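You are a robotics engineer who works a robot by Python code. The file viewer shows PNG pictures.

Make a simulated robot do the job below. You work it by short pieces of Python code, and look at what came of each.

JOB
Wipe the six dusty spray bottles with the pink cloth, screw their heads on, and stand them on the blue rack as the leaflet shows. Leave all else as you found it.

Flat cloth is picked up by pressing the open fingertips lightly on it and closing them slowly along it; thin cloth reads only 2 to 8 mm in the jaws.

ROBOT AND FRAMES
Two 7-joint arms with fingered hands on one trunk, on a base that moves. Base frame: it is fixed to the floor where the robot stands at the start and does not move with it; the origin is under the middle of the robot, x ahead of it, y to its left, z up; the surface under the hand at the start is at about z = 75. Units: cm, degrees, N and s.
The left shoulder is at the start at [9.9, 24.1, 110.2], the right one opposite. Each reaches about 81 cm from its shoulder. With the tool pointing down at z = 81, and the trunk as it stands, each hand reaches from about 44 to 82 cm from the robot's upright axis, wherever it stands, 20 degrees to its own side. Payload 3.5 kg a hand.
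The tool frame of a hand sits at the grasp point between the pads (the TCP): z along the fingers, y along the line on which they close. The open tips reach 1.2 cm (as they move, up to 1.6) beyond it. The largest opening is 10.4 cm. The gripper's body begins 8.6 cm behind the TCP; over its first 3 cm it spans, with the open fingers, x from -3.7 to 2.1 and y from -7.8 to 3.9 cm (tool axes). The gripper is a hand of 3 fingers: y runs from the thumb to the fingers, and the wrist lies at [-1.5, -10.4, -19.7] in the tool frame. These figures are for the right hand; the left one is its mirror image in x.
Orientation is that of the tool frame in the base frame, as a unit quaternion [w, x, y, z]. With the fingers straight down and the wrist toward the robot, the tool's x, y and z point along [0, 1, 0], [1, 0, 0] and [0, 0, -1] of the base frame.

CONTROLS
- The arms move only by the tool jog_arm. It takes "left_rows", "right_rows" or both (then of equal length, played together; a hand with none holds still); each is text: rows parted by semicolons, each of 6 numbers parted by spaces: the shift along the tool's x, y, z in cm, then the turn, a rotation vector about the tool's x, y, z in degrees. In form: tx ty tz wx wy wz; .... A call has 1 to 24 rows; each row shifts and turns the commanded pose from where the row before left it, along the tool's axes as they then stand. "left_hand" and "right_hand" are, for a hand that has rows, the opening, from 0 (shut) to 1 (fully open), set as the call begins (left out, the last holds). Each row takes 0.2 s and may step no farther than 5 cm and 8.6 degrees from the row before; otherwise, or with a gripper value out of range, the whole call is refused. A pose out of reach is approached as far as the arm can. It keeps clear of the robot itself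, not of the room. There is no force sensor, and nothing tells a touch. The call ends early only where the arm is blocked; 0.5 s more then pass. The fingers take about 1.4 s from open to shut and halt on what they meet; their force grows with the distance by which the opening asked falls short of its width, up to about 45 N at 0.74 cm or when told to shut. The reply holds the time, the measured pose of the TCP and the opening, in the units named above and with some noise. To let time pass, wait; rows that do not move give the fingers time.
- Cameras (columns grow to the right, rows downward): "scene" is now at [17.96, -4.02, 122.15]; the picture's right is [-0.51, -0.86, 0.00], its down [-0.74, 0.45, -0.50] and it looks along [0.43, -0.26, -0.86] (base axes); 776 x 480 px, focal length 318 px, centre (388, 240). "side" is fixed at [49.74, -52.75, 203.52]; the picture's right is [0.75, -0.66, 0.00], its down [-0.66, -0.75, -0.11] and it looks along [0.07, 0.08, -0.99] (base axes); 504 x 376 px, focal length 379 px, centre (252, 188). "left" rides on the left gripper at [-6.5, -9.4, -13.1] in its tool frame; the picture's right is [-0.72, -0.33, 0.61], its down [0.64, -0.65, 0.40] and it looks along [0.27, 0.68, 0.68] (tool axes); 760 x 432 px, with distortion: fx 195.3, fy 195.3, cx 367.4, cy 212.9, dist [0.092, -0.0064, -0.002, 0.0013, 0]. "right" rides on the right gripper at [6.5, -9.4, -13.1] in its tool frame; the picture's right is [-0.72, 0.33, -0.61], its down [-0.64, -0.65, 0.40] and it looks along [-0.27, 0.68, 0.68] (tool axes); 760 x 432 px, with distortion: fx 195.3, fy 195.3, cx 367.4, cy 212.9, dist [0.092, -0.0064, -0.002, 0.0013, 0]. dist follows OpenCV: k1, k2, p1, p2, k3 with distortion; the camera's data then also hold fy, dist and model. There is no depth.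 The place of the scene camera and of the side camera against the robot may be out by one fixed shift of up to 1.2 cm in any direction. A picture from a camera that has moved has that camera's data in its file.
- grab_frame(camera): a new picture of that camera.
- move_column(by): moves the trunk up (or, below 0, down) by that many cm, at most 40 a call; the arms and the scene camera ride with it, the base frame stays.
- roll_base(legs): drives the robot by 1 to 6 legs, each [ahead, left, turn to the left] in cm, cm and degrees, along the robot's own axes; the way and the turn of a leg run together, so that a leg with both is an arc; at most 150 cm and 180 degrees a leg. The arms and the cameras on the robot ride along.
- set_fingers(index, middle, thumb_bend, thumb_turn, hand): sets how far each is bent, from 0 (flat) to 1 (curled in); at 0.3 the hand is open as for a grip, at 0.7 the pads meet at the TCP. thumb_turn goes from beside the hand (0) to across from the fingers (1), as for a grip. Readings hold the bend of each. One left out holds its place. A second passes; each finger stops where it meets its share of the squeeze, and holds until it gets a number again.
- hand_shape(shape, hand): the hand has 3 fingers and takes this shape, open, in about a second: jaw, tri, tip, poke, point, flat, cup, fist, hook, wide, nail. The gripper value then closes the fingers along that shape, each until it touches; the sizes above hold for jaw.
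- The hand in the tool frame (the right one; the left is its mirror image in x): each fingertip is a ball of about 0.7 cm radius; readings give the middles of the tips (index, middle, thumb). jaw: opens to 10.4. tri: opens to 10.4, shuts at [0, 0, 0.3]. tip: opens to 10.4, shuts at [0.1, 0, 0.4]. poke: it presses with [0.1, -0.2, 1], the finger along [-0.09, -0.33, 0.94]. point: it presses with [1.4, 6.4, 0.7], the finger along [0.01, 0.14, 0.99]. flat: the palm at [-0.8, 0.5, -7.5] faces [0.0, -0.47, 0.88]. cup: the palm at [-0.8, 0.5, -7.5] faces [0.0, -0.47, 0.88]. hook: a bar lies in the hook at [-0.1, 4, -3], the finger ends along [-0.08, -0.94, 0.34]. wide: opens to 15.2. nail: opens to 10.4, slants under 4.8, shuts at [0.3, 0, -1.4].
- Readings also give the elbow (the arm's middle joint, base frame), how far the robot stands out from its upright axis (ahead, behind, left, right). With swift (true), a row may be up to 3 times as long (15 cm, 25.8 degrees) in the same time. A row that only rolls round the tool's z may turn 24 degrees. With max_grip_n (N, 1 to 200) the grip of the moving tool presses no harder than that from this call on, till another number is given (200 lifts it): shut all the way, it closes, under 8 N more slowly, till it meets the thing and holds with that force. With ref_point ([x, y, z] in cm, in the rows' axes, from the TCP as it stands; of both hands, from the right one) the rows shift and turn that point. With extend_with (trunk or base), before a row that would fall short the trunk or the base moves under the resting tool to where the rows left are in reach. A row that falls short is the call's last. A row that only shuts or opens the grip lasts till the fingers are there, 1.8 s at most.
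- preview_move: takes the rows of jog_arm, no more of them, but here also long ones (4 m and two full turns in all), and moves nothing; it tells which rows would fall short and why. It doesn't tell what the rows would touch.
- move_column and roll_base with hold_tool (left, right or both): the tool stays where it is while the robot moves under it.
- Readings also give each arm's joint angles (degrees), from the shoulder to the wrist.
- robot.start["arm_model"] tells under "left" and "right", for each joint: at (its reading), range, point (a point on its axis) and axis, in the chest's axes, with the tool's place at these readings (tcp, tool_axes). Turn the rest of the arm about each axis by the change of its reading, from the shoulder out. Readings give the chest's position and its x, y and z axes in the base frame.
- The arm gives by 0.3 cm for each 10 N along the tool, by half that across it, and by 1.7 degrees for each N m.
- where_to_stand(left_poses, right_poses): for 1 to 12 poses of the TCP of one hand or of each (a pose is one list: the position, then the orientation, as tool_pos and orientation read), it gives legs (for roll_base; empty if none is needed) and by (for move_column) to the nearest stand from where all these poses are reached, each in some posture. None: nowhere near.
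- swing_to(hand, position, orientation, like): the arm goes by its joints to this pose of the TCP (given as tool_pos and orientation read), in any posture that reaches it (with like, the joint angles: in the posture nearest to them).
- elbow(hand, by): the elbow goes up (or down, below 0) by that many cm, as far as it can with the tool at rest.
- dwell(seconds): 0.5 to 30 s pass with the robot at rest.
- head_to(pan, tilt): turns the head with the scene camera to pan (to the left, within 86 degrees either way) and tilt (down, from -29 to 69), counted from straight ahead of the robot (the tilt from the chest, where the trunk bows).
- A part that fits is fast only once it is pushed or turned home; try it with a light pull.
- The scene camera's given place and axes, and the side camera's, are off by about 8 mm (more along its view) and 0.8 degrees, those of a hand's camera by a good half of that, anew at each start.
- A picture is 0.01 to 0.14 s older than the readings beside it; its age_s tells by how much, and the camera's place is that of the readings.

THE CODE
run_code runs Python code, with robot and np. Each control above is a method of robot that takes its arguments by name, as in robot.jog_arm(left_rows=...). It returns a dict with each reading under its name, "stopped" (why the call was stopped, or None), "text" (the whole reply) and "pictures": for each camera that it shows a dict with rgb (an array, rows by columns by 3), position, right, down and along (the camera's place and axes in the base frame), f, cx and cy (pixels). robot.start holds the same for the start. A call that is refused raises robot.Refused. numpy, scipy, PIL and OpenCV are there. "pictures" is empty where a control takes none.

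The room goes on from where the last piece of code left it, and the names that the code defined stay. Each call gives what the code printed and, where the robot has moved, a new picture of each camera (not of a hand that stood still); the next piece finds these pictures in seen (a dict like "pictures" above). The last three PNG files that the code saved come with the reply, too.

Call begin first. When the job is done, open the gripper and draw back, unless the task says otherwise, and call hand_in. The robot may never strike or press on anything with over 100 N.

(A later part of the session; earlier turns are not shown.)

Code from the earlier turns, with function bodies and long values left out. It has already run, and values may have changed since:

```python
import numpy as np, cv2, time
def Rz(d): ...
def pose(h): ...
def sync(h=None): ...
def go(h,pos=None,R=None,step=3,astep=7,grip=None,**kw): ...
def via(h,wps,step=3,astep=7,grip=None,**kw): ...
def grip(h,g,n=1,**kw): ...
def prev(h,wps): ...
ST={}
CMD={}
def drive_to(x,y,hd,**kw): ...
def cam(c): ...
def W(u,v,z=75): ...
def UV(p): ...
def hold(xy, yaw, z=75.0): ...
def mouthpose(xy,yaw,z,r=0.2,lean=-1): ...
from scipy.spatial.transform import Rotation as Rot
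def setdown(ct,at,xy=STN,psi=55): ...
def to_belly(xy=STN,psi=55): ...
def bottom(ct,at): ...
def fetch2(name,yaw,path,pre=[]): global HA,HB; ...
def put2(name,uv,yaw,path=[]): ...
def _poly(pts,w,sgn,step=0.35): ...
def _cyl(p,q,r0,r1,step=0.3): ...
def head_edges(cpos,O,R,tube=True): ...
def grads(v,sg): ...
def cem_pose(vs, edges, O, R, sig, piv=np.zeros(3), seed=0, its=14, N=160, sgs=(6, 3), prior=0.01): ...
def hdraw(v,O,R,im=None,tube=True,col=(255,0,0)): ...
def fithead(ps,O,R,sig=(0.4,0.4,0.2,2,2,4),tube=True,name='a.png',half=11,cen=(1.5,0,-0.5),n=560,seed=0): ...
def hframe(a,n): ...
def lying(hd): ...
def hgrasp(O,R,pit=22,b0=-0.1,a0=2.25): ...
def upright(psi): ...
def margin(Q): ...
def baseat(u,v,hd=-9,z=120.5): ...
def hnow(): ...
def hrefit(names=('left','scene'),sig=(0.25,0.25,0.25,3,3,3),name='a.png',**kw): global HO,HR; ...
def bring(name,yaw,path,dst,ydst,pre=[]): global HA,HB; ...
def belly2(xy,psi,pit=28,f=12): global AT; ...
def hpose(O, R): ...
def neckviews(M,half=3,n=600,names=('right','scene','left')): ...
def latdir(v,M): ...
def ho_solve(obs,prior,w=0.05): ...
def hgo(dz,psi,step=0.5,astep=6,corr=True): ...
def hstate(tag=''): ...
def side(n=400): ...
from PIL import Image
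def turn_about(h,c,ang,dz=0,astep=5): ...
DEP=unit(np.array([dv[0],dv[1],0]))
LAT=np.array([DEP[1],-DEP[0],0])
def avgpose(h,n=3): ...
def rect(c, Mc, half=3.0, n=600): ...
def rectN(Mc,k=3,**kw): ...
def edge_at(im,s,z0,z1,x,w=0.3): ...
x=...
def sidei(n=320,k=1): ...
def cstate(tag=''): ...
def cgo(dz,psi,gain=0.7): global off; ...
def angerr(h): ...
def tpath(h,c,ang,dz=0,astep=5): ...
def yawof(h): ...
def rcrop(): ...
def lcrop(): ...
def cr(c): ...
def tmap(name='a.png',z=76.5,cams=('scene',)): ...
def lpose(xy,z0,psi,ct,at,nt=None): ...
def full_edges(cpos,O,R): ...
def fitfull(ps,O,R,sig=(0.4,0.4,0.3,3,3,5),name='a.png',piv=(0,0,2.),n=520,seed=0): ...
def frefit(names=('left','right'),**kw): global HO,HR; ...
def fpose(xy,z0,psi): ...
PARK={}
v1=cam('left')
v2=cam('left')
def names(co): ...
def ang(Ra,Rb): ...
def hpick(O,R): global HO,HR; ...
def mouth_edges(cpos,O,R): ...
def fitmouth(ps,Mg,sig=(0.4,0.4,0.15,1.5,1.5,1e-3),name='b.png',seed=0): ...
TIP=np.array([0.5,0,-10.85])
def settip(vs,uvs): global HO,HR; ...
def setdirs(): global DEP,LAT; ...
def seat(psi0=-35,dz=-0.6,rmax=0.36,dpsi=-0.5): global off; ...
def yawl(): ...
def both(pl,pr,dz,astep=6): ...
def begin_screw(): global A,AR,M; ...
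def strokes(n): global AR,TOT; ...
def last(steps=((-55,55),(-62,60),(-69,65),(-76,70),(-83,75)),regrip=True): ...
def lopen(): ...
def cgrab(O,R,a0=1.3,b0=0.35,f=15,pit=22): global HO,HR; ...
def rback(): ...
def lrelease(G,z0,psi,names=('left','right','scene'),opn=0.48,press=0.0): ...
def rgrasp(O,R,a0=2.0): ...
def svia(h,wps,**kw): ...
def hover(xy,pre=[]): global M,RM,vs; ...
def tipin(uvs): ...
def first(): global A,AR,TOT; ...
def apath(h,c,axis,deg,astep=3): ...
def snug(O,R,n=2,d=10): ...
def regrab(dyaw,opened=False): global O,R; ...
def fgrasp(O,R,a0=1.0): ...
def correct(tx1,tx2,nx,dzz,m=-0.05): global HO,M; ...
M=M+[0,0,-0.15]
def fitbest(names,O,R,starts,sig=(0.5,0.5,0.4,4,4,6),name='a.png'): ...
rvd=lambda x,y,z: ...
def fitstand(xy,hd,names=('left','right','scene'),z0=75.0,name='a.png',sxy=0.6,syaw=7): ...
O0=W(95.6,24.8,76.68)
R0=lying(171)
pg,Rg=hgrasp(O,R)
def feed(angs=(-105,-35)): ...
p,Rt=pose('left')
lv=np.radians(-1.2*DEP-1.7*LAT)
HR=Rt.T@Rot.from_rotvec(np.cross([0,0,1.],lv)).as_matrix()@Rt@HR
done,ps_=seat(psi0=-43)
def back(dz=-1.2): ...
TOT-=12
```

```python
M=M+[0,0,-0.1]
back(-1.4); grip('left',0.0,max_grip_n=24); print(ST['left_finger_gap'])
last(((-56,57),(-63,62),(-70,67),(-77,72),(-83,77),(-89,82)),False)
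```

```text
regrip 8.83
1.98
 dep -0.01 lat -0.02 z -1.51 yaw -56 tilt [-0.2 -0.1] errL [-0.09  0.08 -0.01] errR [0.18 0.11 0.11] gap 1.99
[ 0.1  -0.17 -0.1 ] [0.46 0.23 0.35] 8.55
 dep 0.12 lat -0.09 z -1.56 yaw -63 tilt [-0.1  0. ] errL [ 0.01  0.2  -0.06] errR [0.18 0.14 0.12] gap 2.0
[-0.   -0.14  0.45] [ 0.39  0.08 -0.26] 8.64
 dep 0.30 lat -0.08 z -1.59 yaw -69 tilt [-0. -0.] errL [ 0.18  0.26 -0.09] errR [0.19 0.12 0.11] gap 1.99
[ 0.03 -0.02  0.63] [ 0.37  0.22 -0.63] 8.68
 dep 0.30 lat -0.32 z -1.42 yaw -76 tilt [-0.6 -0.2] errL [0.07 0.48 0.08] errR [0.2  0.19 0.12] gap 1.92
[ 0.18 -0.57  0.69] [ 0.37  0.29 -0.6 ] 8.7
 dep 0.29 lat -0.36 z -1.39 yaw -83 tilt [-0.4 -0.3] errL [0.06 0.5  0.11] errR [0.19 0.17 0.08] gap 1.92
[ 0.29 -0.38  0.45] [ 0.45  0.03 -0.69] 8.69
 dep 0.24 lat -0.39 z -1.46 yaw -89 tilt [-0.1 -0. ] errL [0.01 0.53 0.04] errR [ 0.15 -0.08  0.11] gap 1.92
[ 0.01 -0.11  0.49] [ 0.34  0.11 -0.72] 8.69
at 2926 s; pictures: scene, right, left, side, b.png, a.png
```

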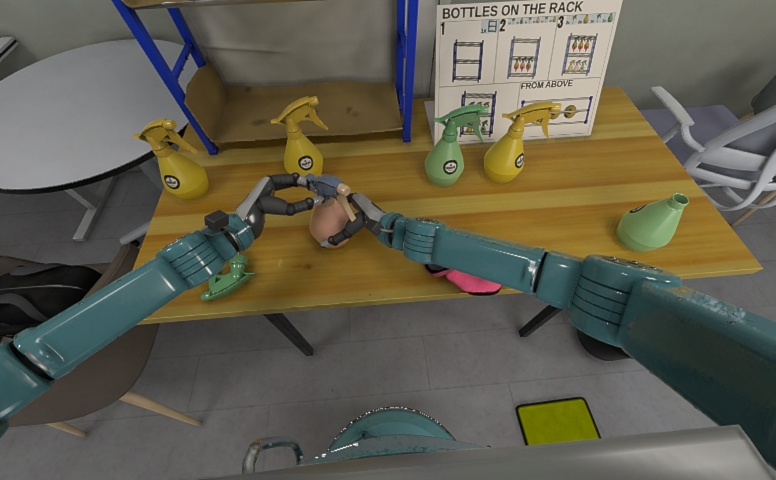

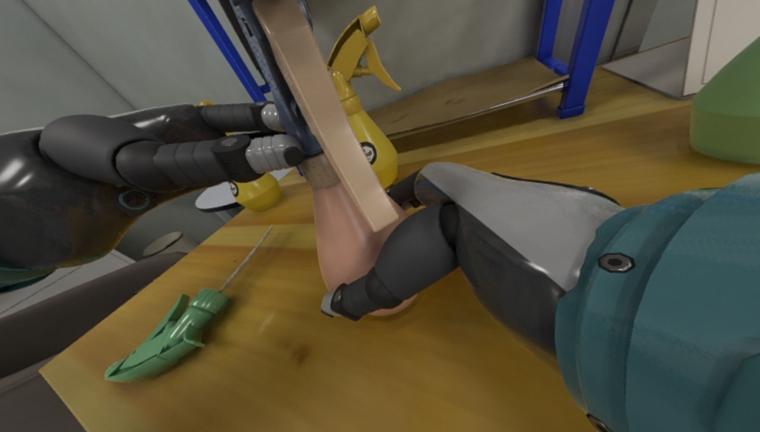

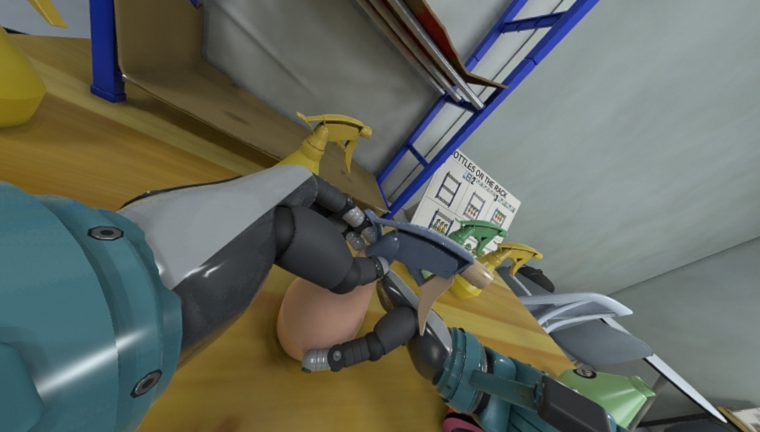

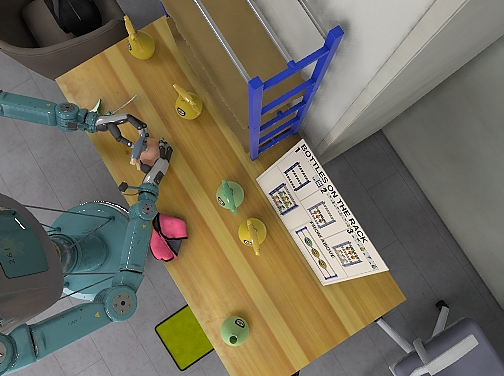

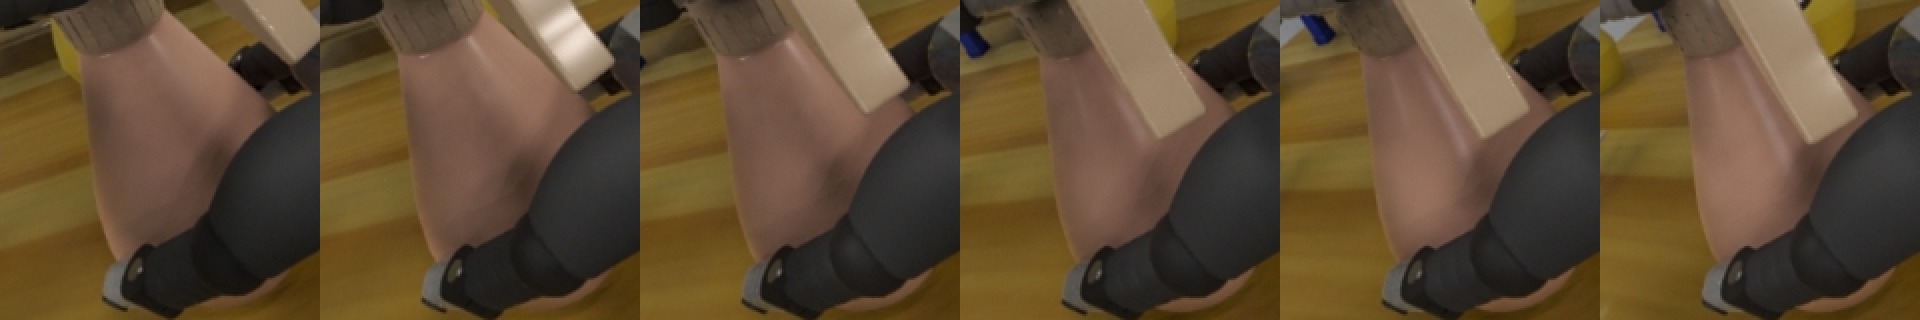

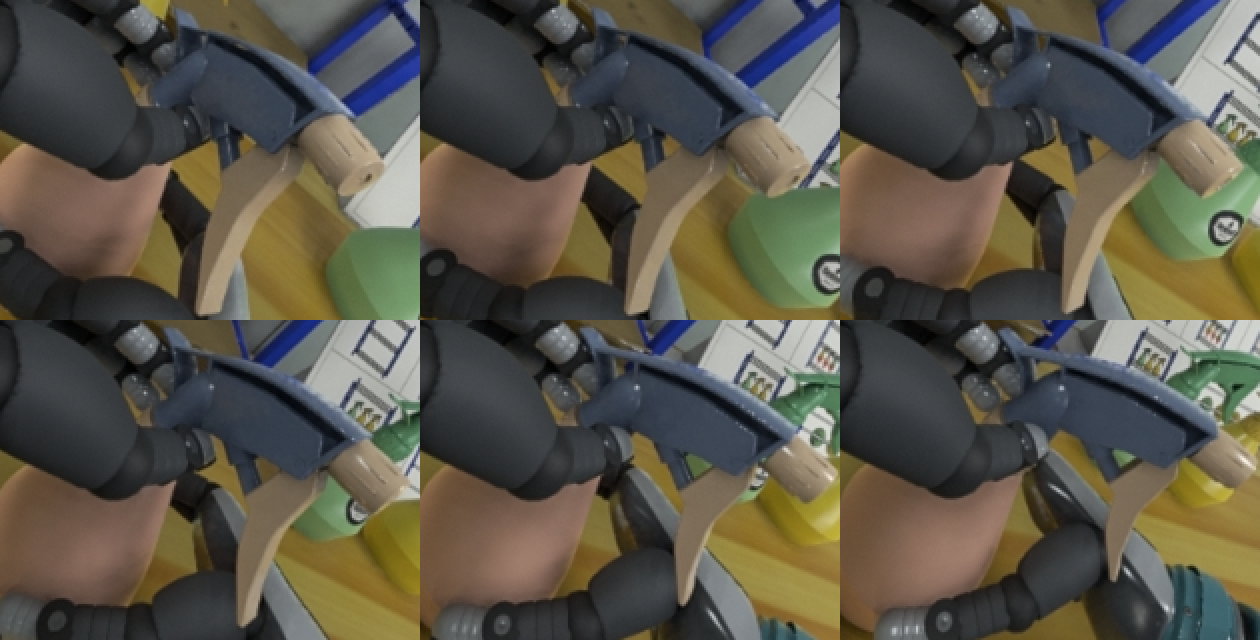

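```python
import inspect
O,R=hnow(); R=R@Rz(35); print(O,UV(O),np.degrees(np.arctan2(R[1,0],R[0,0])))
lopen()
hd=np.degrees(np.arctan2(R[1,0],R[0,0]))
O,R=fitstand(O[:2],hd,syaw=12)
p,Rt=pose('left'); print(np.round([R.T@(p+Rt@np.array(t)-O) for t in ST['left_fingertips']],1)); print(ST['left_joints'] if 'left_joints' in ST else list(ST))
```

```text
[ 40.51 -10.56  86.82] [40.38 15.34] -143.50753347836135
base [ 40.55 -11.28  74.98] [41.08 15.49] tilt [0. 0.] nozzle hd -142 score 0.501
base [ 40.58 -11.29  74.96] [41.09 15.53] tilt [ 0.1 -0. ] nozzle hd -142 score 0.506
[[-2.3  1.7  1.8]
 [-2.4  1.3  0.2]
 [ 2.5 -2.2  1.4]]
['stopped', 'text', 'time', 'left_tool_pos', 'left_orientation', 'left_finger_gap', 'left_shape', 'left_bend', 'left_fingertips', 'left_joint angles', 'left_elbow', 'right_tool_pos', 'right_orientation', 'right_finger_gap', 'right_shape', 'right_bend', 'right_fingertips', 'right_joint angles', 'right_elbow', 'trunk travel left (down, up)', 'robot x, y, heading', 'stands out', 'chest position', 'chest axes', 'head pan, tilt', 'arm_model', "right joints allow a turn about the tool's z of", "left joints allow a turn about the tool's z of", 'right hand out of reach, approached as far as the arm can', 'left hand out of reach, approached as far as the arm can', 'cut short']
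at 2929 s; pictures: scene, left, side, a.png
```

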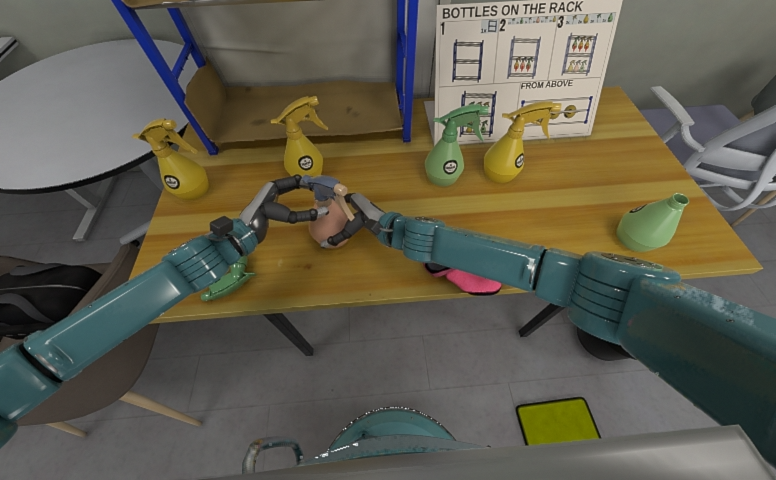

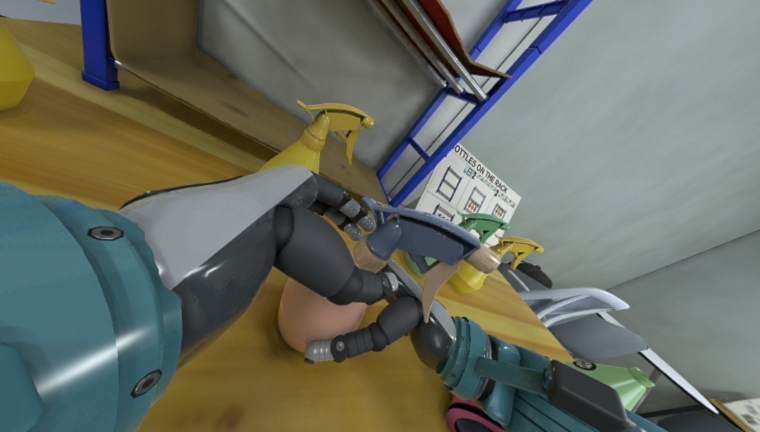

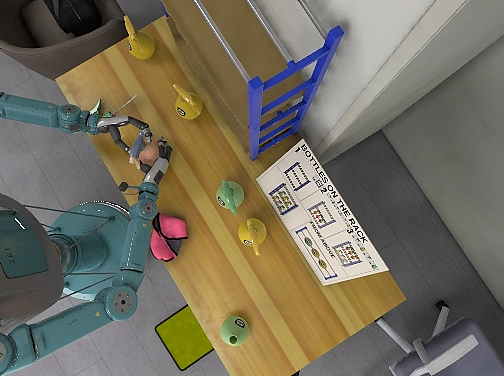

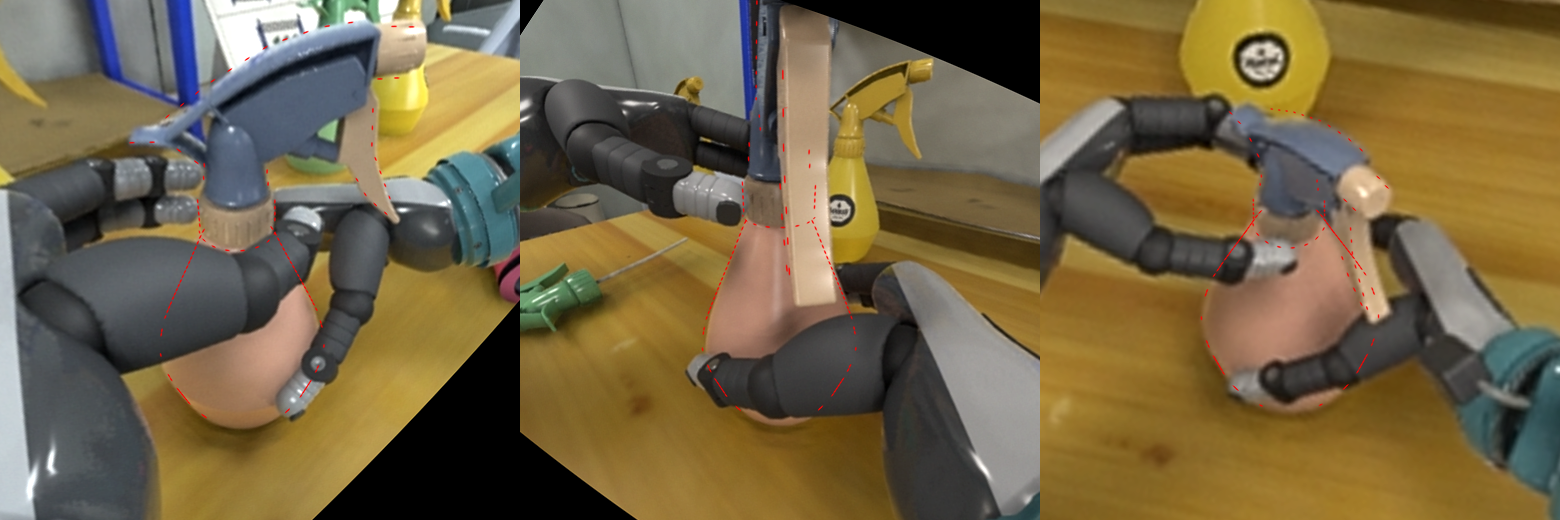

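```python
sync('left'); cgrab(O,R,a0=1.3,b0=0.2,f=25,pit=22)
snug(O,R,3)
```

```text
collar grip 2.62 [[-0.58, 1.8, 0.37], [1.08, 2.02, 0.25], [-0.05, -2.01, 0.29]]
[ 0.09 -0.47  0.56] [ 0.32 -0.14 -0.3 ] 2.17 8.54
[ 0.22 -0.36  0.9 ] [ 0.32 -0.11 -0.66] 2.15 8.54
[-0.48 -0.1   1.02] [ 0.44 -0.01 -0.69] 2.12 8.55
at 2936 s; pictures: scene, left, side, a.png
```

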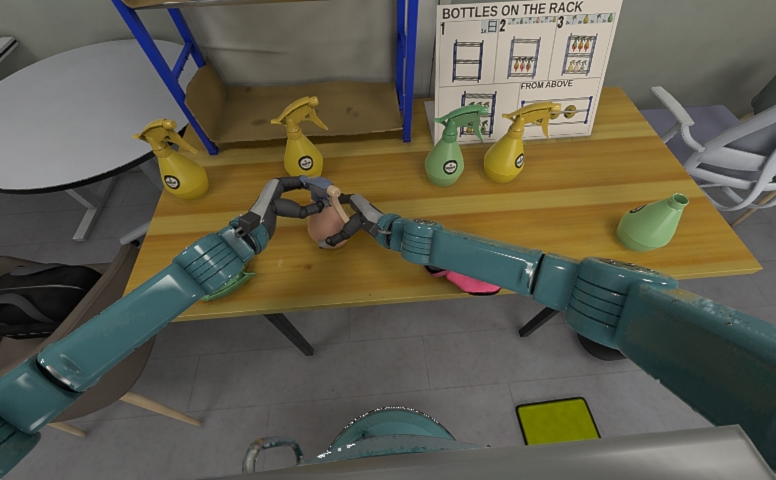

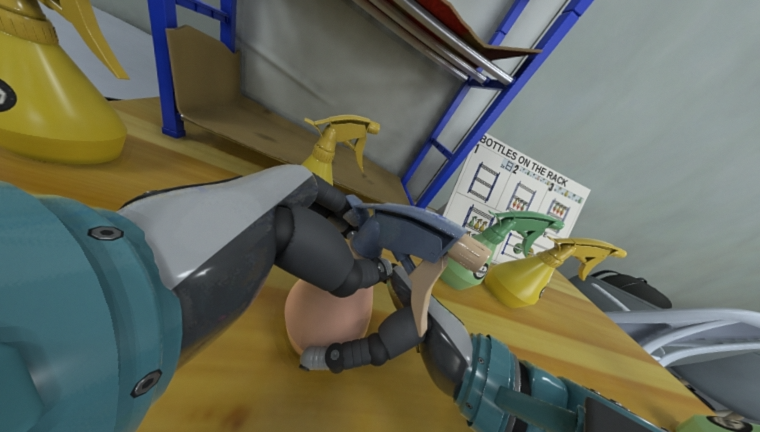

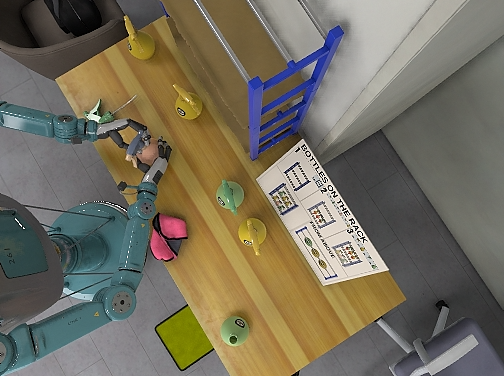

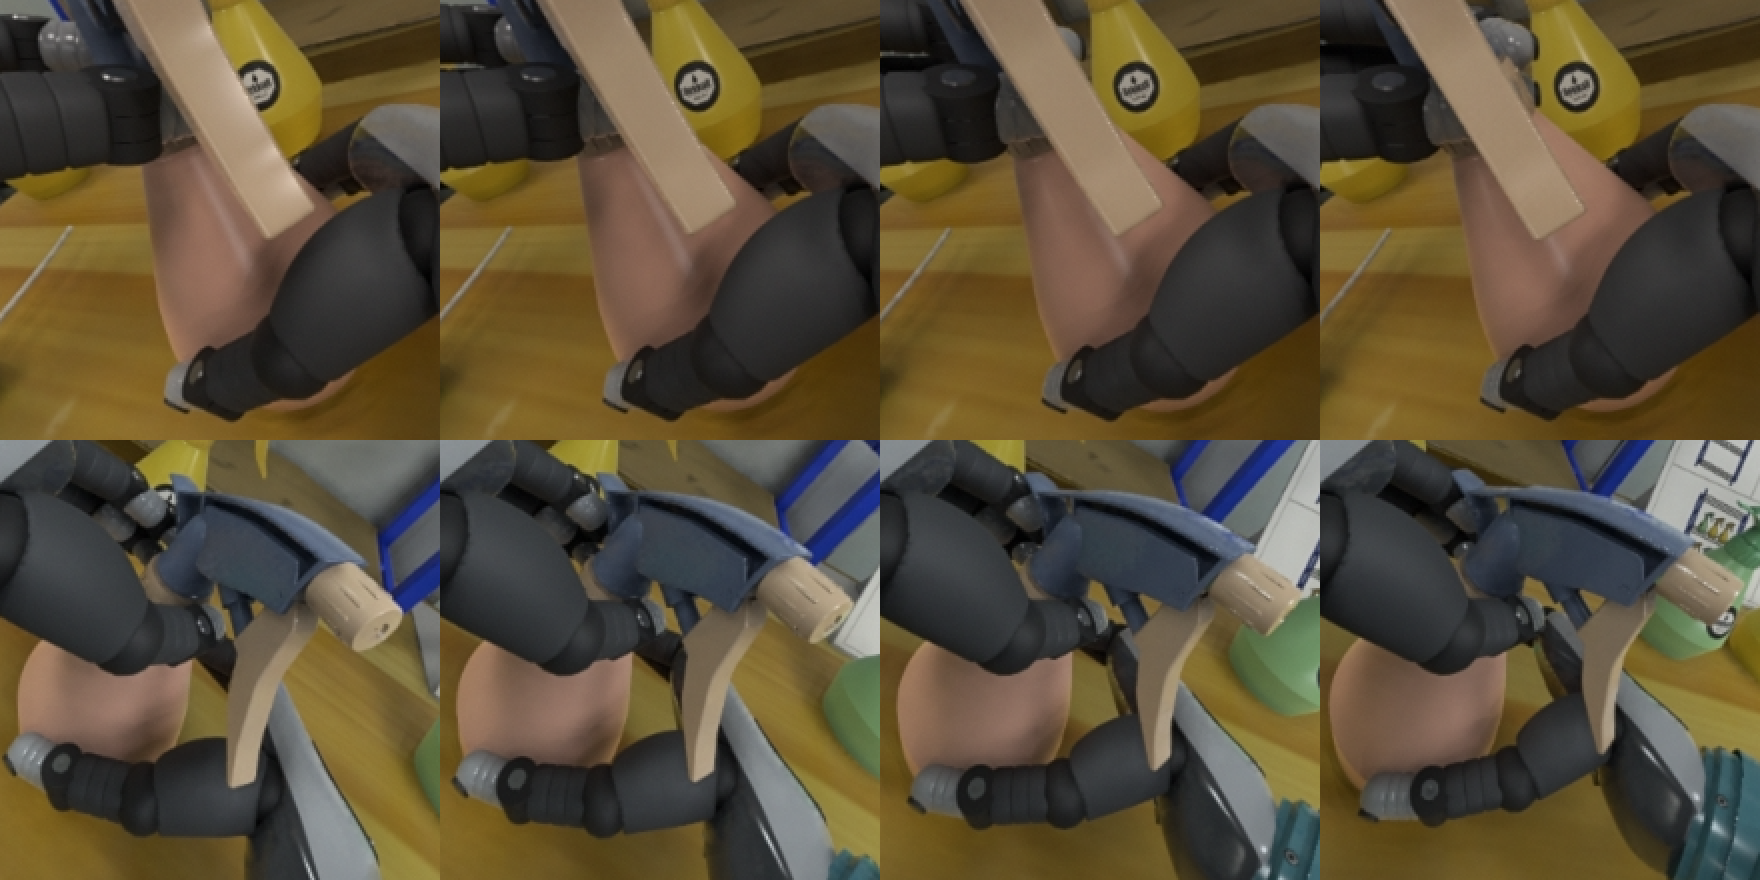

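```python
grip('left',0.30); grip('left',0.44)
O,R=fitstand(O[:2],-147,syaw=7,name='b.png')
p,Rt=pose('left'); print(np.round([R.T@(p+Rt@np.array(t)-O) for t in ST['left_fingertips']],1)); print(ST['left_joint angles'])
sync('left'); cgrab(O,R,a0=1.35,b0=0.1,f=15,pit=26)
print(ST['left_joint angles'])
rback()
go('left',CMD['left'][0]+[0,0,1.5],step=0.5)
O,R=frefit(('left','right','scene'),sig=(0.4,0.4,0.3,3,3,5))
```

```text
base [ 40.62 -11.23  74.99] [41.02 15.56] tilt [-0.   0.1] nozzle hd -144 score 0.481
base [ 40.59 -11.25  74.99] [41.04 15.53] tilt [0.  0.1] nozzle hd -144 score 0.481
[[-2.5  2.2  1.7]
 [-2.7  1.5  0.1]
 [ 2.7 -0.8  1.3]]
[29.3, 40.2, -50.2, 101.7, 2.0, -17.2, 118.5]
collar grip 3.03 [[-0.61, 1.99, 0.41], [1.09, 2.22, 0.3], [-0.04, -2.13, 0.18]]
[13.7, 19.7, -37.1, 111.0, -27.1, -48.9, 123.3]
base [ 41.29 -11.58  76.35] [41.26 16.27] tilt [-2.9  1.5] nozzle hd -146 score 0.545
HO [ 1.26 -0.    0.76] a [-0.88 -0.03 -0.48] n [ 0.03 -1.   -0.01]
at 2950 s; pictures: scene, right, left, side, b.png, a.png
```

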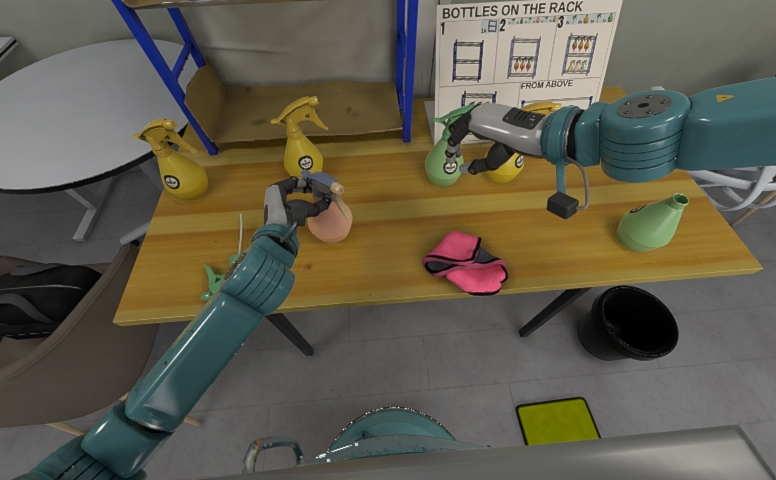

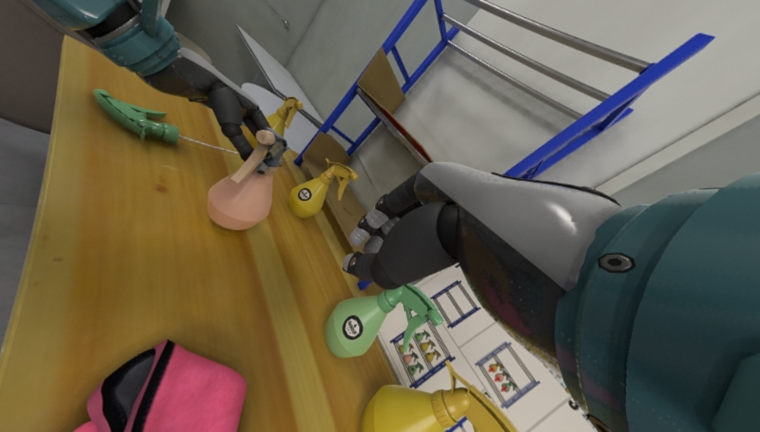

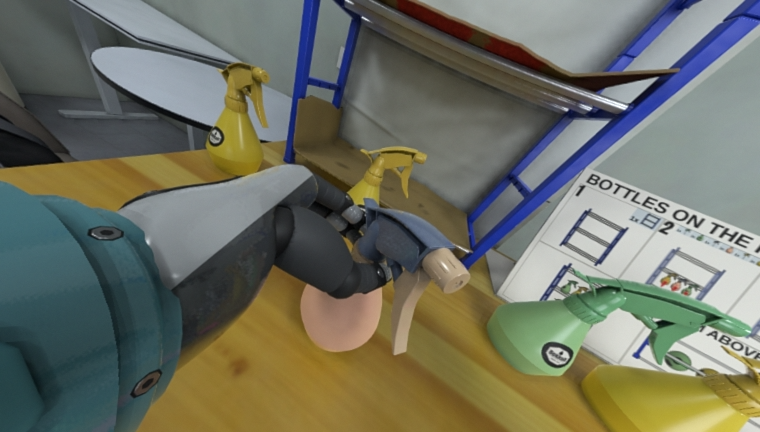

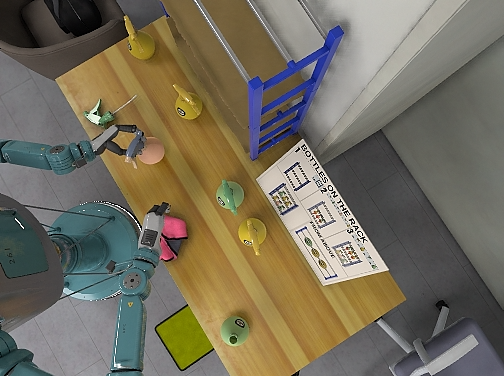

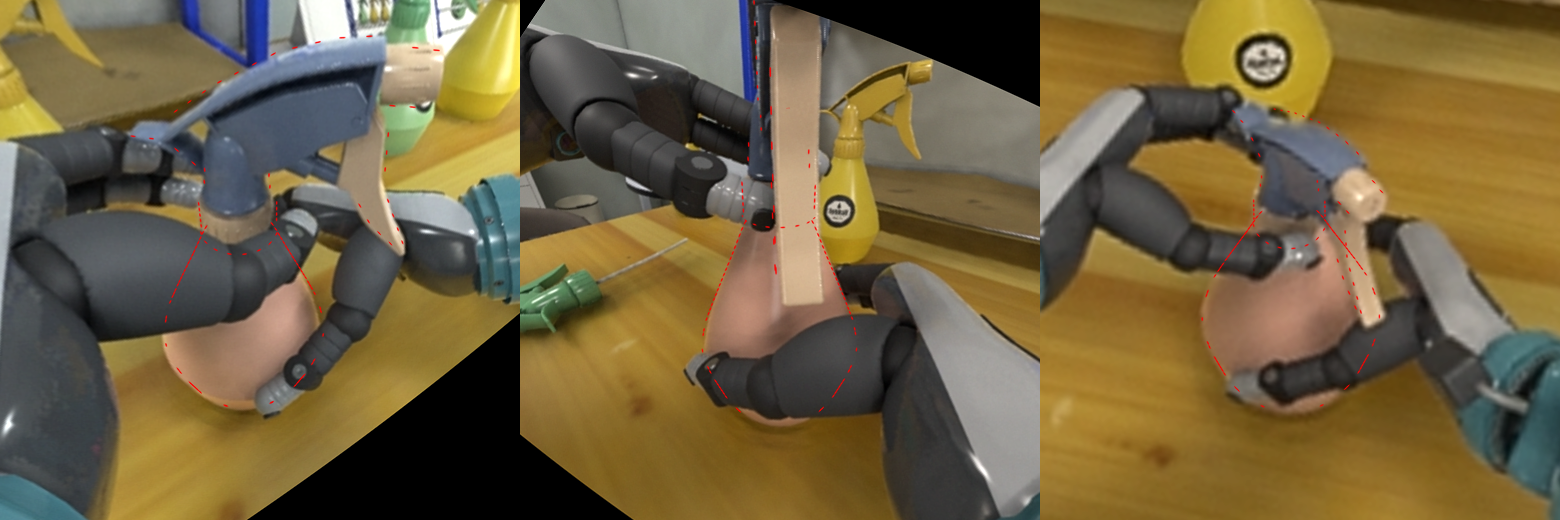

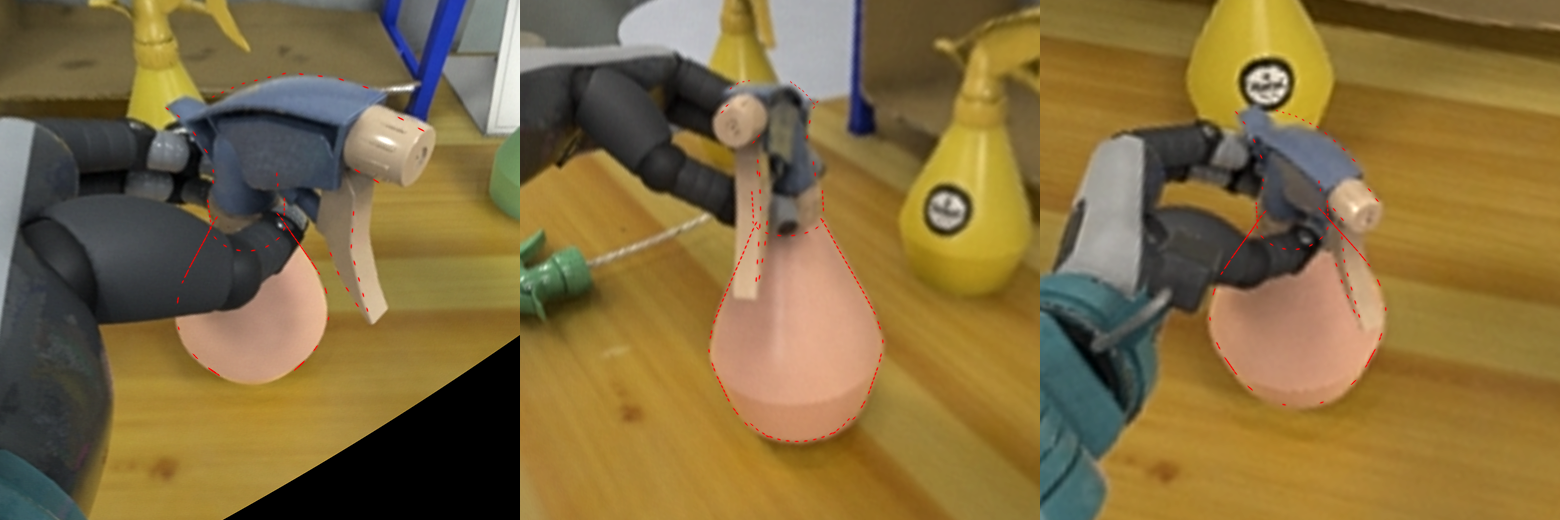

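```python
sync('left')
G=W(22,34)
svia('left',[fpose(W(41,15.5),80,-54),fpose(W(30,20),80.5,-30),fpose(W(22.5,25),80,-12),fpose(G,77,-12)],step=2.5,astep=6)
print(ST['left_joint angles'])
O,R=frefit(('left','right','scene'),sig=(0.4,0.4,0.3,3,3,5))
```

```text
[45.2, 7.6, -26.5, 64.6, -38.4, -64.9, 142.7]
base [61.7   4.43 76.95] [22.28 33.96] tilt [-0.8  1.6] nozzle hd -102 score 0.446
HO [ 1.3  -0.    0.71] a [-0.87 -0.   -0.5 ] n [ 0.01 -1.   -0.02]
at 2954 s; pictures: scene, left, side, a.png
```

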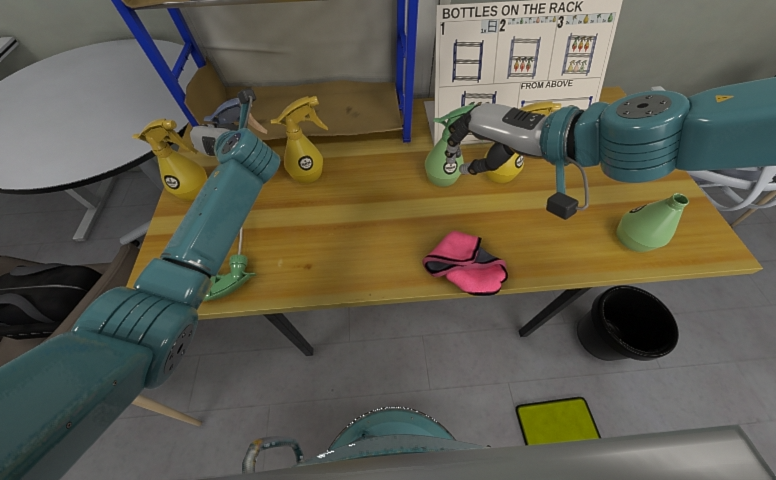

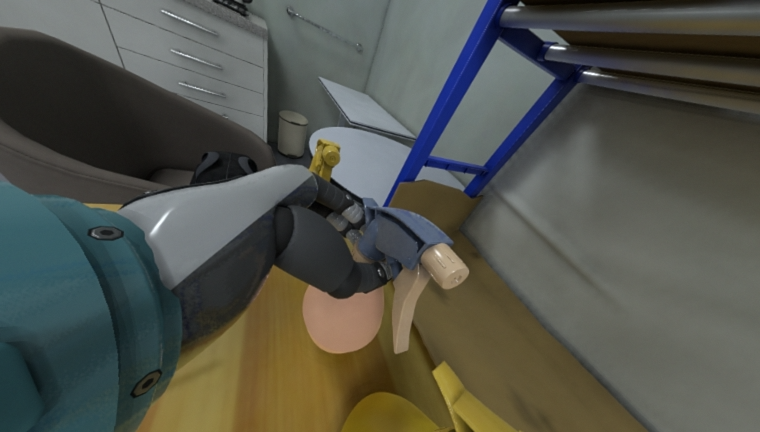

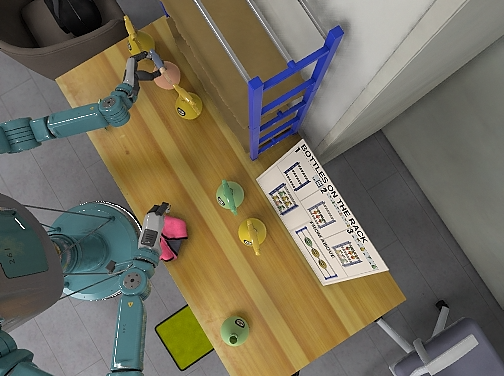

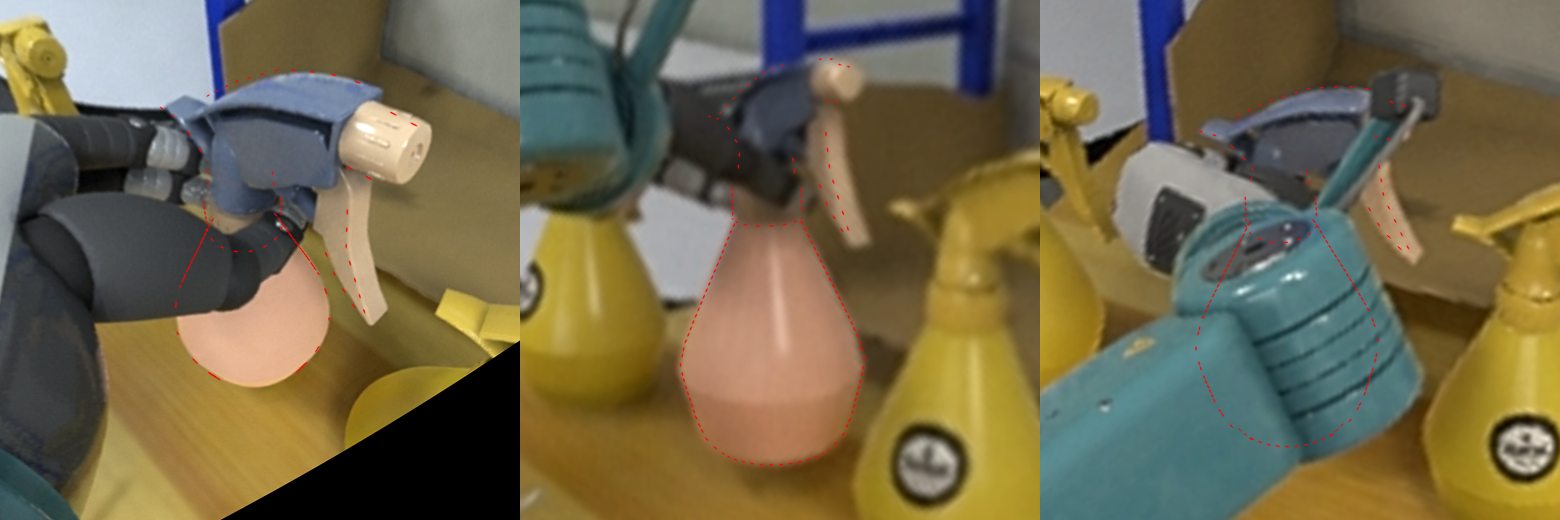

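```python
RK=[cam('left')]
PARK['P']=lrelease(G,75,-12,names=('left','right'))
RK+= [cam('left'),cam('scene'),cam('right')]
```

```text
set down err [ 0.08 -0.24  0.05]
base [61.83  4.86 75.05] [21.84 34.02] tilt [ 0.9 -0.1] nozzle hd -104 score 0.533
tips [[-2.7  0.4  1.9]
 [-2.8 -0.5  0.3]
 [ 3.6  0.3  1.3]]
base [61.88  4.92 74.96] [21.77 34.06] tilt [1.1 0.3] nozzle hd -104 score 0.587
base [62.14  5.08 74.74] [21.58 34.29] tilt [0.5 0.3] nozzle hd -104 score 0.618
at 2962 s; pictures: scene, left, side, b.png, a.png
```

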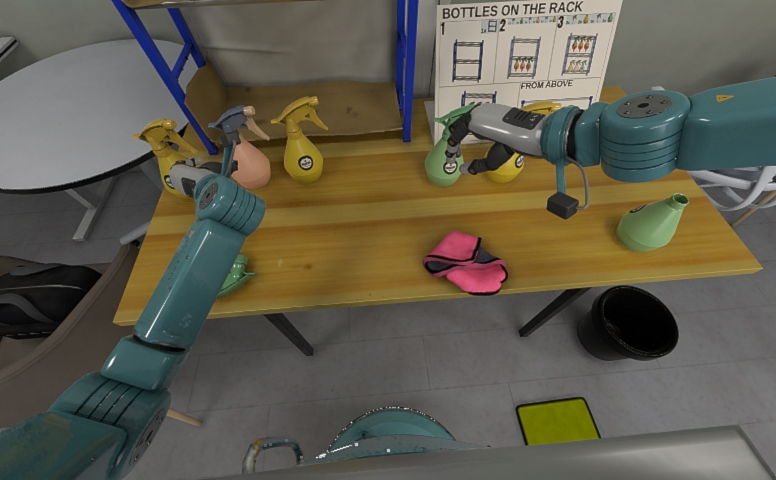

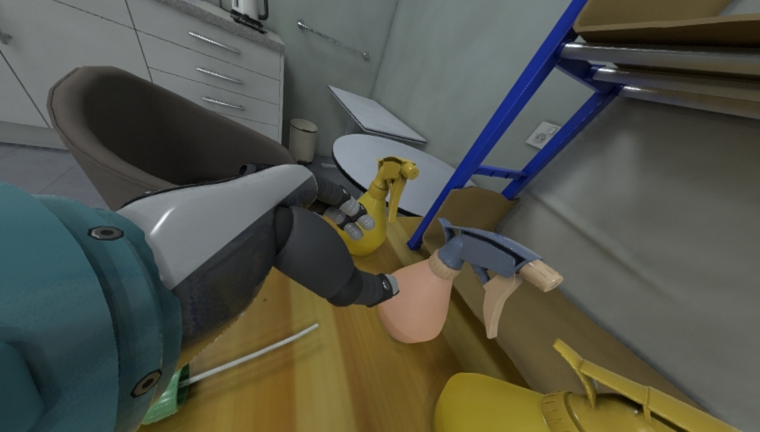

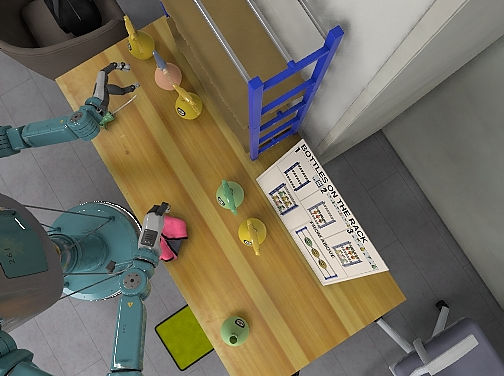

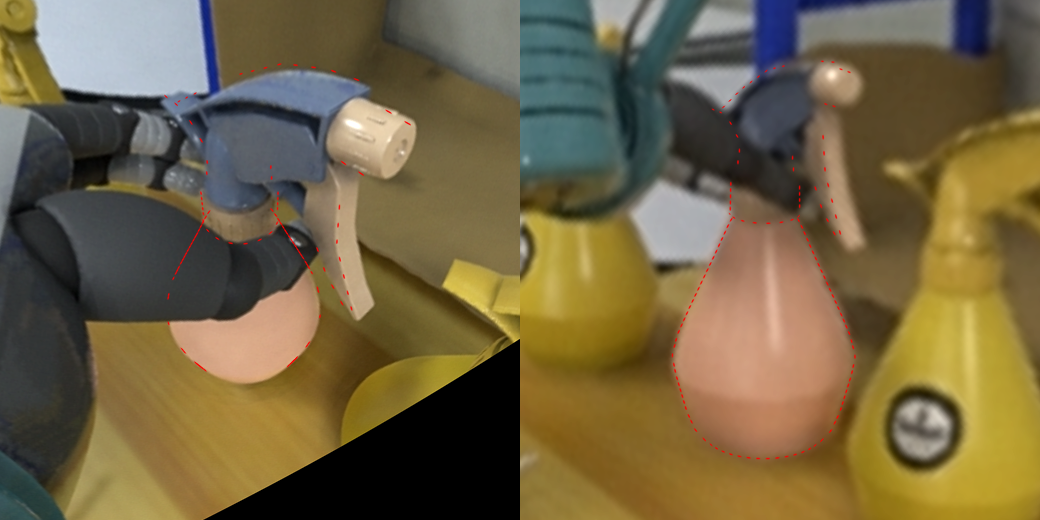

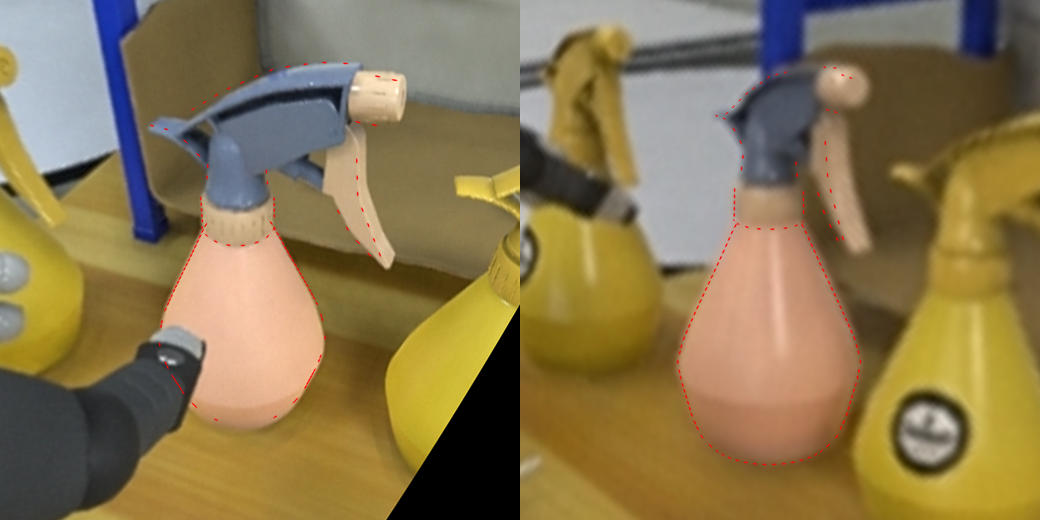

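```python
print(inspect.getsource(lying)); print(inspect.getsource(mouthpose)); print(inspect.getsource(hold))
sync('left'); p,R=CMD['left']
go('left',p+np.array([-5,0,8.]),step=3)
x=W(46,-31); drive_to(x[0],x[1],-8.9)
O0=W(22,11,76.7); R0=lying(171)
pg,Rg=hgrasp(O0,R0); print(pg,UV(pg),Rg)
print(prev('left',[(pg+[0,0,14],Rg),(pg+[0,0,6],Rg),(pg,Rg)]))
```

```text
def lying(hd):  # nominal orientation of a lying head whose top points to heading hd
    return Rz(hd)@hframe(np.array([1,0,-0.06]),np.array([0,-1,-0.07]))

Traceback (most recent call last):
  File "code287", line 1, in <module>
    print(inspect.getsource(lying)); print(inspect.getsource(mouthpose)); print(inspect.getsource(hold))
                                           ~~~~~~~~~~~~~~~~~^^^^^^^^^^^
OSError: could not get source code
at 2962 s; pictures: none, as the robot has not moved
```

```python
sync('left'); p,R=CMD['left']
go('left',p+np.array([-5,0,8.]),step=3)
x=W(46,-31); drive_to(x[0],x[1],-8.9)
O0=W(22,11,76.7); R0=lying(171)
pg,Rg=hgrasp(O0,R0); print(pg,UV(pg),Rg)
print(prev('left',[(pg+[0,0,14],Rg),(pg+[0,0,6],Rg),(pg,Rg)]))
```

```text
base [-5.61, -9.27, -8.9] None
[36.84  8.62 76.66] [21.99  8.75] [[ 0.9  -0.16  0.41]
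 [-0.12 -0.98 -0.13]
 [ 0.43  0.07 -0.9 ]]
every row is in reach
left fingertips at the last pose, as now bent (base frame): [[35.8, 5.6, 76.2], [37.3, 5.4, 77.0], [37.4, 11.9, 76.1]]
at 2965 s; pictures: scene, right, left, side
```

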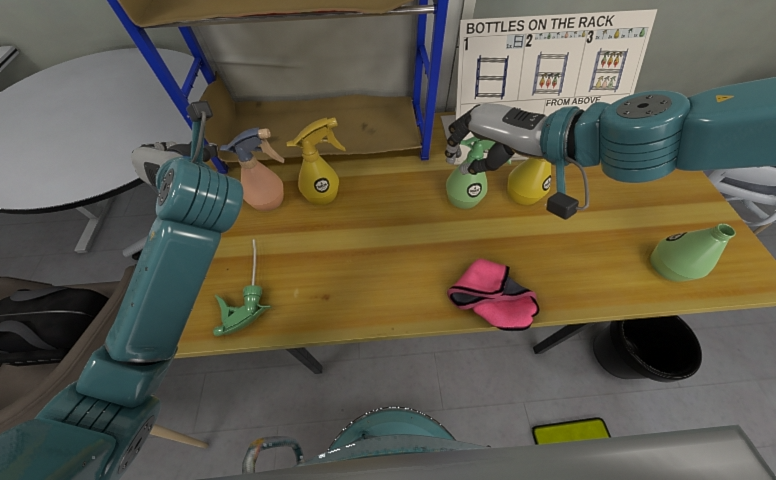

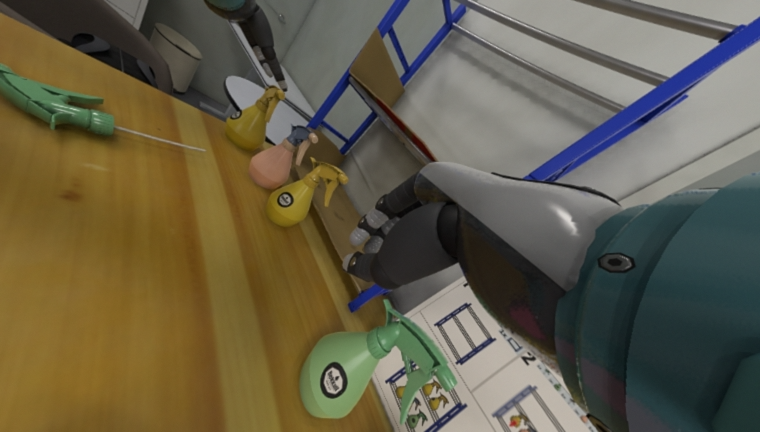

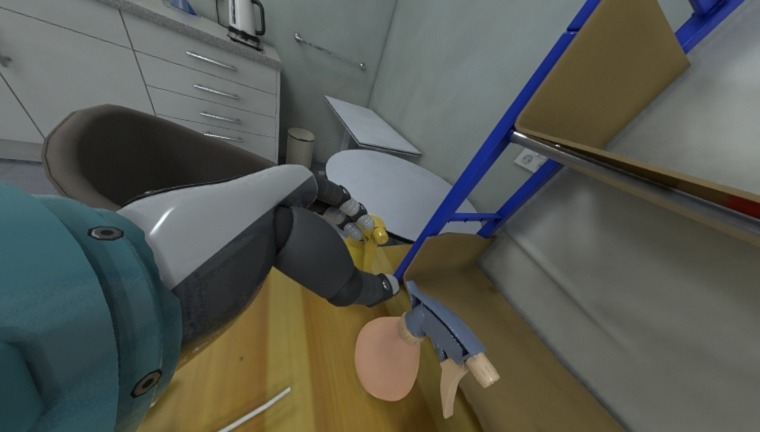

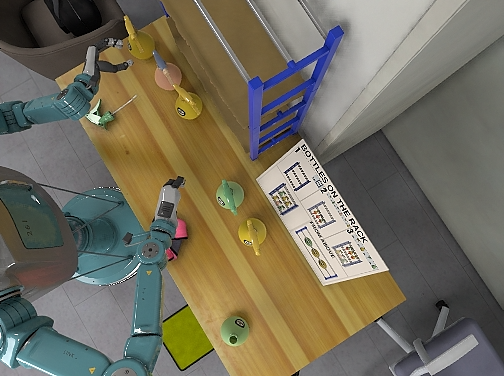

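```python
RK+=[cam('left'),cam('right'),cam('scene')]
v0=[cam('scene'),cam('right')]
O,R=fithead(v0,O0,R0,sig=(0.8,0.8,0.2,2,2,6),name='b.png')
pg,Rg=hgrasp(O,R)
sync('left'); p,Rt=CMD['left']
svia('left',[(W(18,16,101),Rt),(pg+[0,0,20],Rg),(pg+[0,0,14],Rg)],step=3,astep=8.3,grip=0.44)
print(ST['left_joint angles'])
v1=cam('left')
go('left',pg+[0,0,6],step=2.5)
v2=cam('left')
O,R=fithead([v1,v2,v0[0],v0[1]],O,R); O,R=fithead([v1,v2,v0[0],v0[1]],O,R,sig=(0.2,0.2,0.1,1,1,2),seed=1)
```

```text
head [38.6   8.27 77.  ] a [-0.99  0.11 -0.08] n [ 0.11  0.99 -0.03] score 0.572
left hand would fall short: row 2 (row 2: joint 4 at its end (1 is at the shoulder); short by 8.5 cm and 154.0 degrees; another posture of the arm reaches the last pose; with extend_with the robot looks for a place from which the rows are in reach)
left fingertips at the last pose, as now bent (base frame): [[35.5, 5.5, 90.4], [37.0, 5.3, 91.1], [36.7, 11.8, 90.5]]
Traceback (most recent call last):
  File "code289", line 6, in <module>
    svia('left',[(W(18,16,101),Rt),(pg+[0,0,20],Rg),(pg+[0,0,14],Rg)],step=3,astep=8.3,grip=0.44)
    ~~~~^^^^^^^^^^^^^^^^^^^^^^^^^^^^^^^^^^^^^^^^^^^^^^^^^^^^^^^^^^^^^^^^^^^^^^^^^^^^^^^^^^^^^^^^^
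  File "code241", line 3, in svia
    if 'every row is in reach' not in t: print(t); raise Halt('preview')
                                                   ^^^^^^^^^^^^^^^^^^^^^
Halt: preview
at 2965 s; pictures: scene, side, b.png
```

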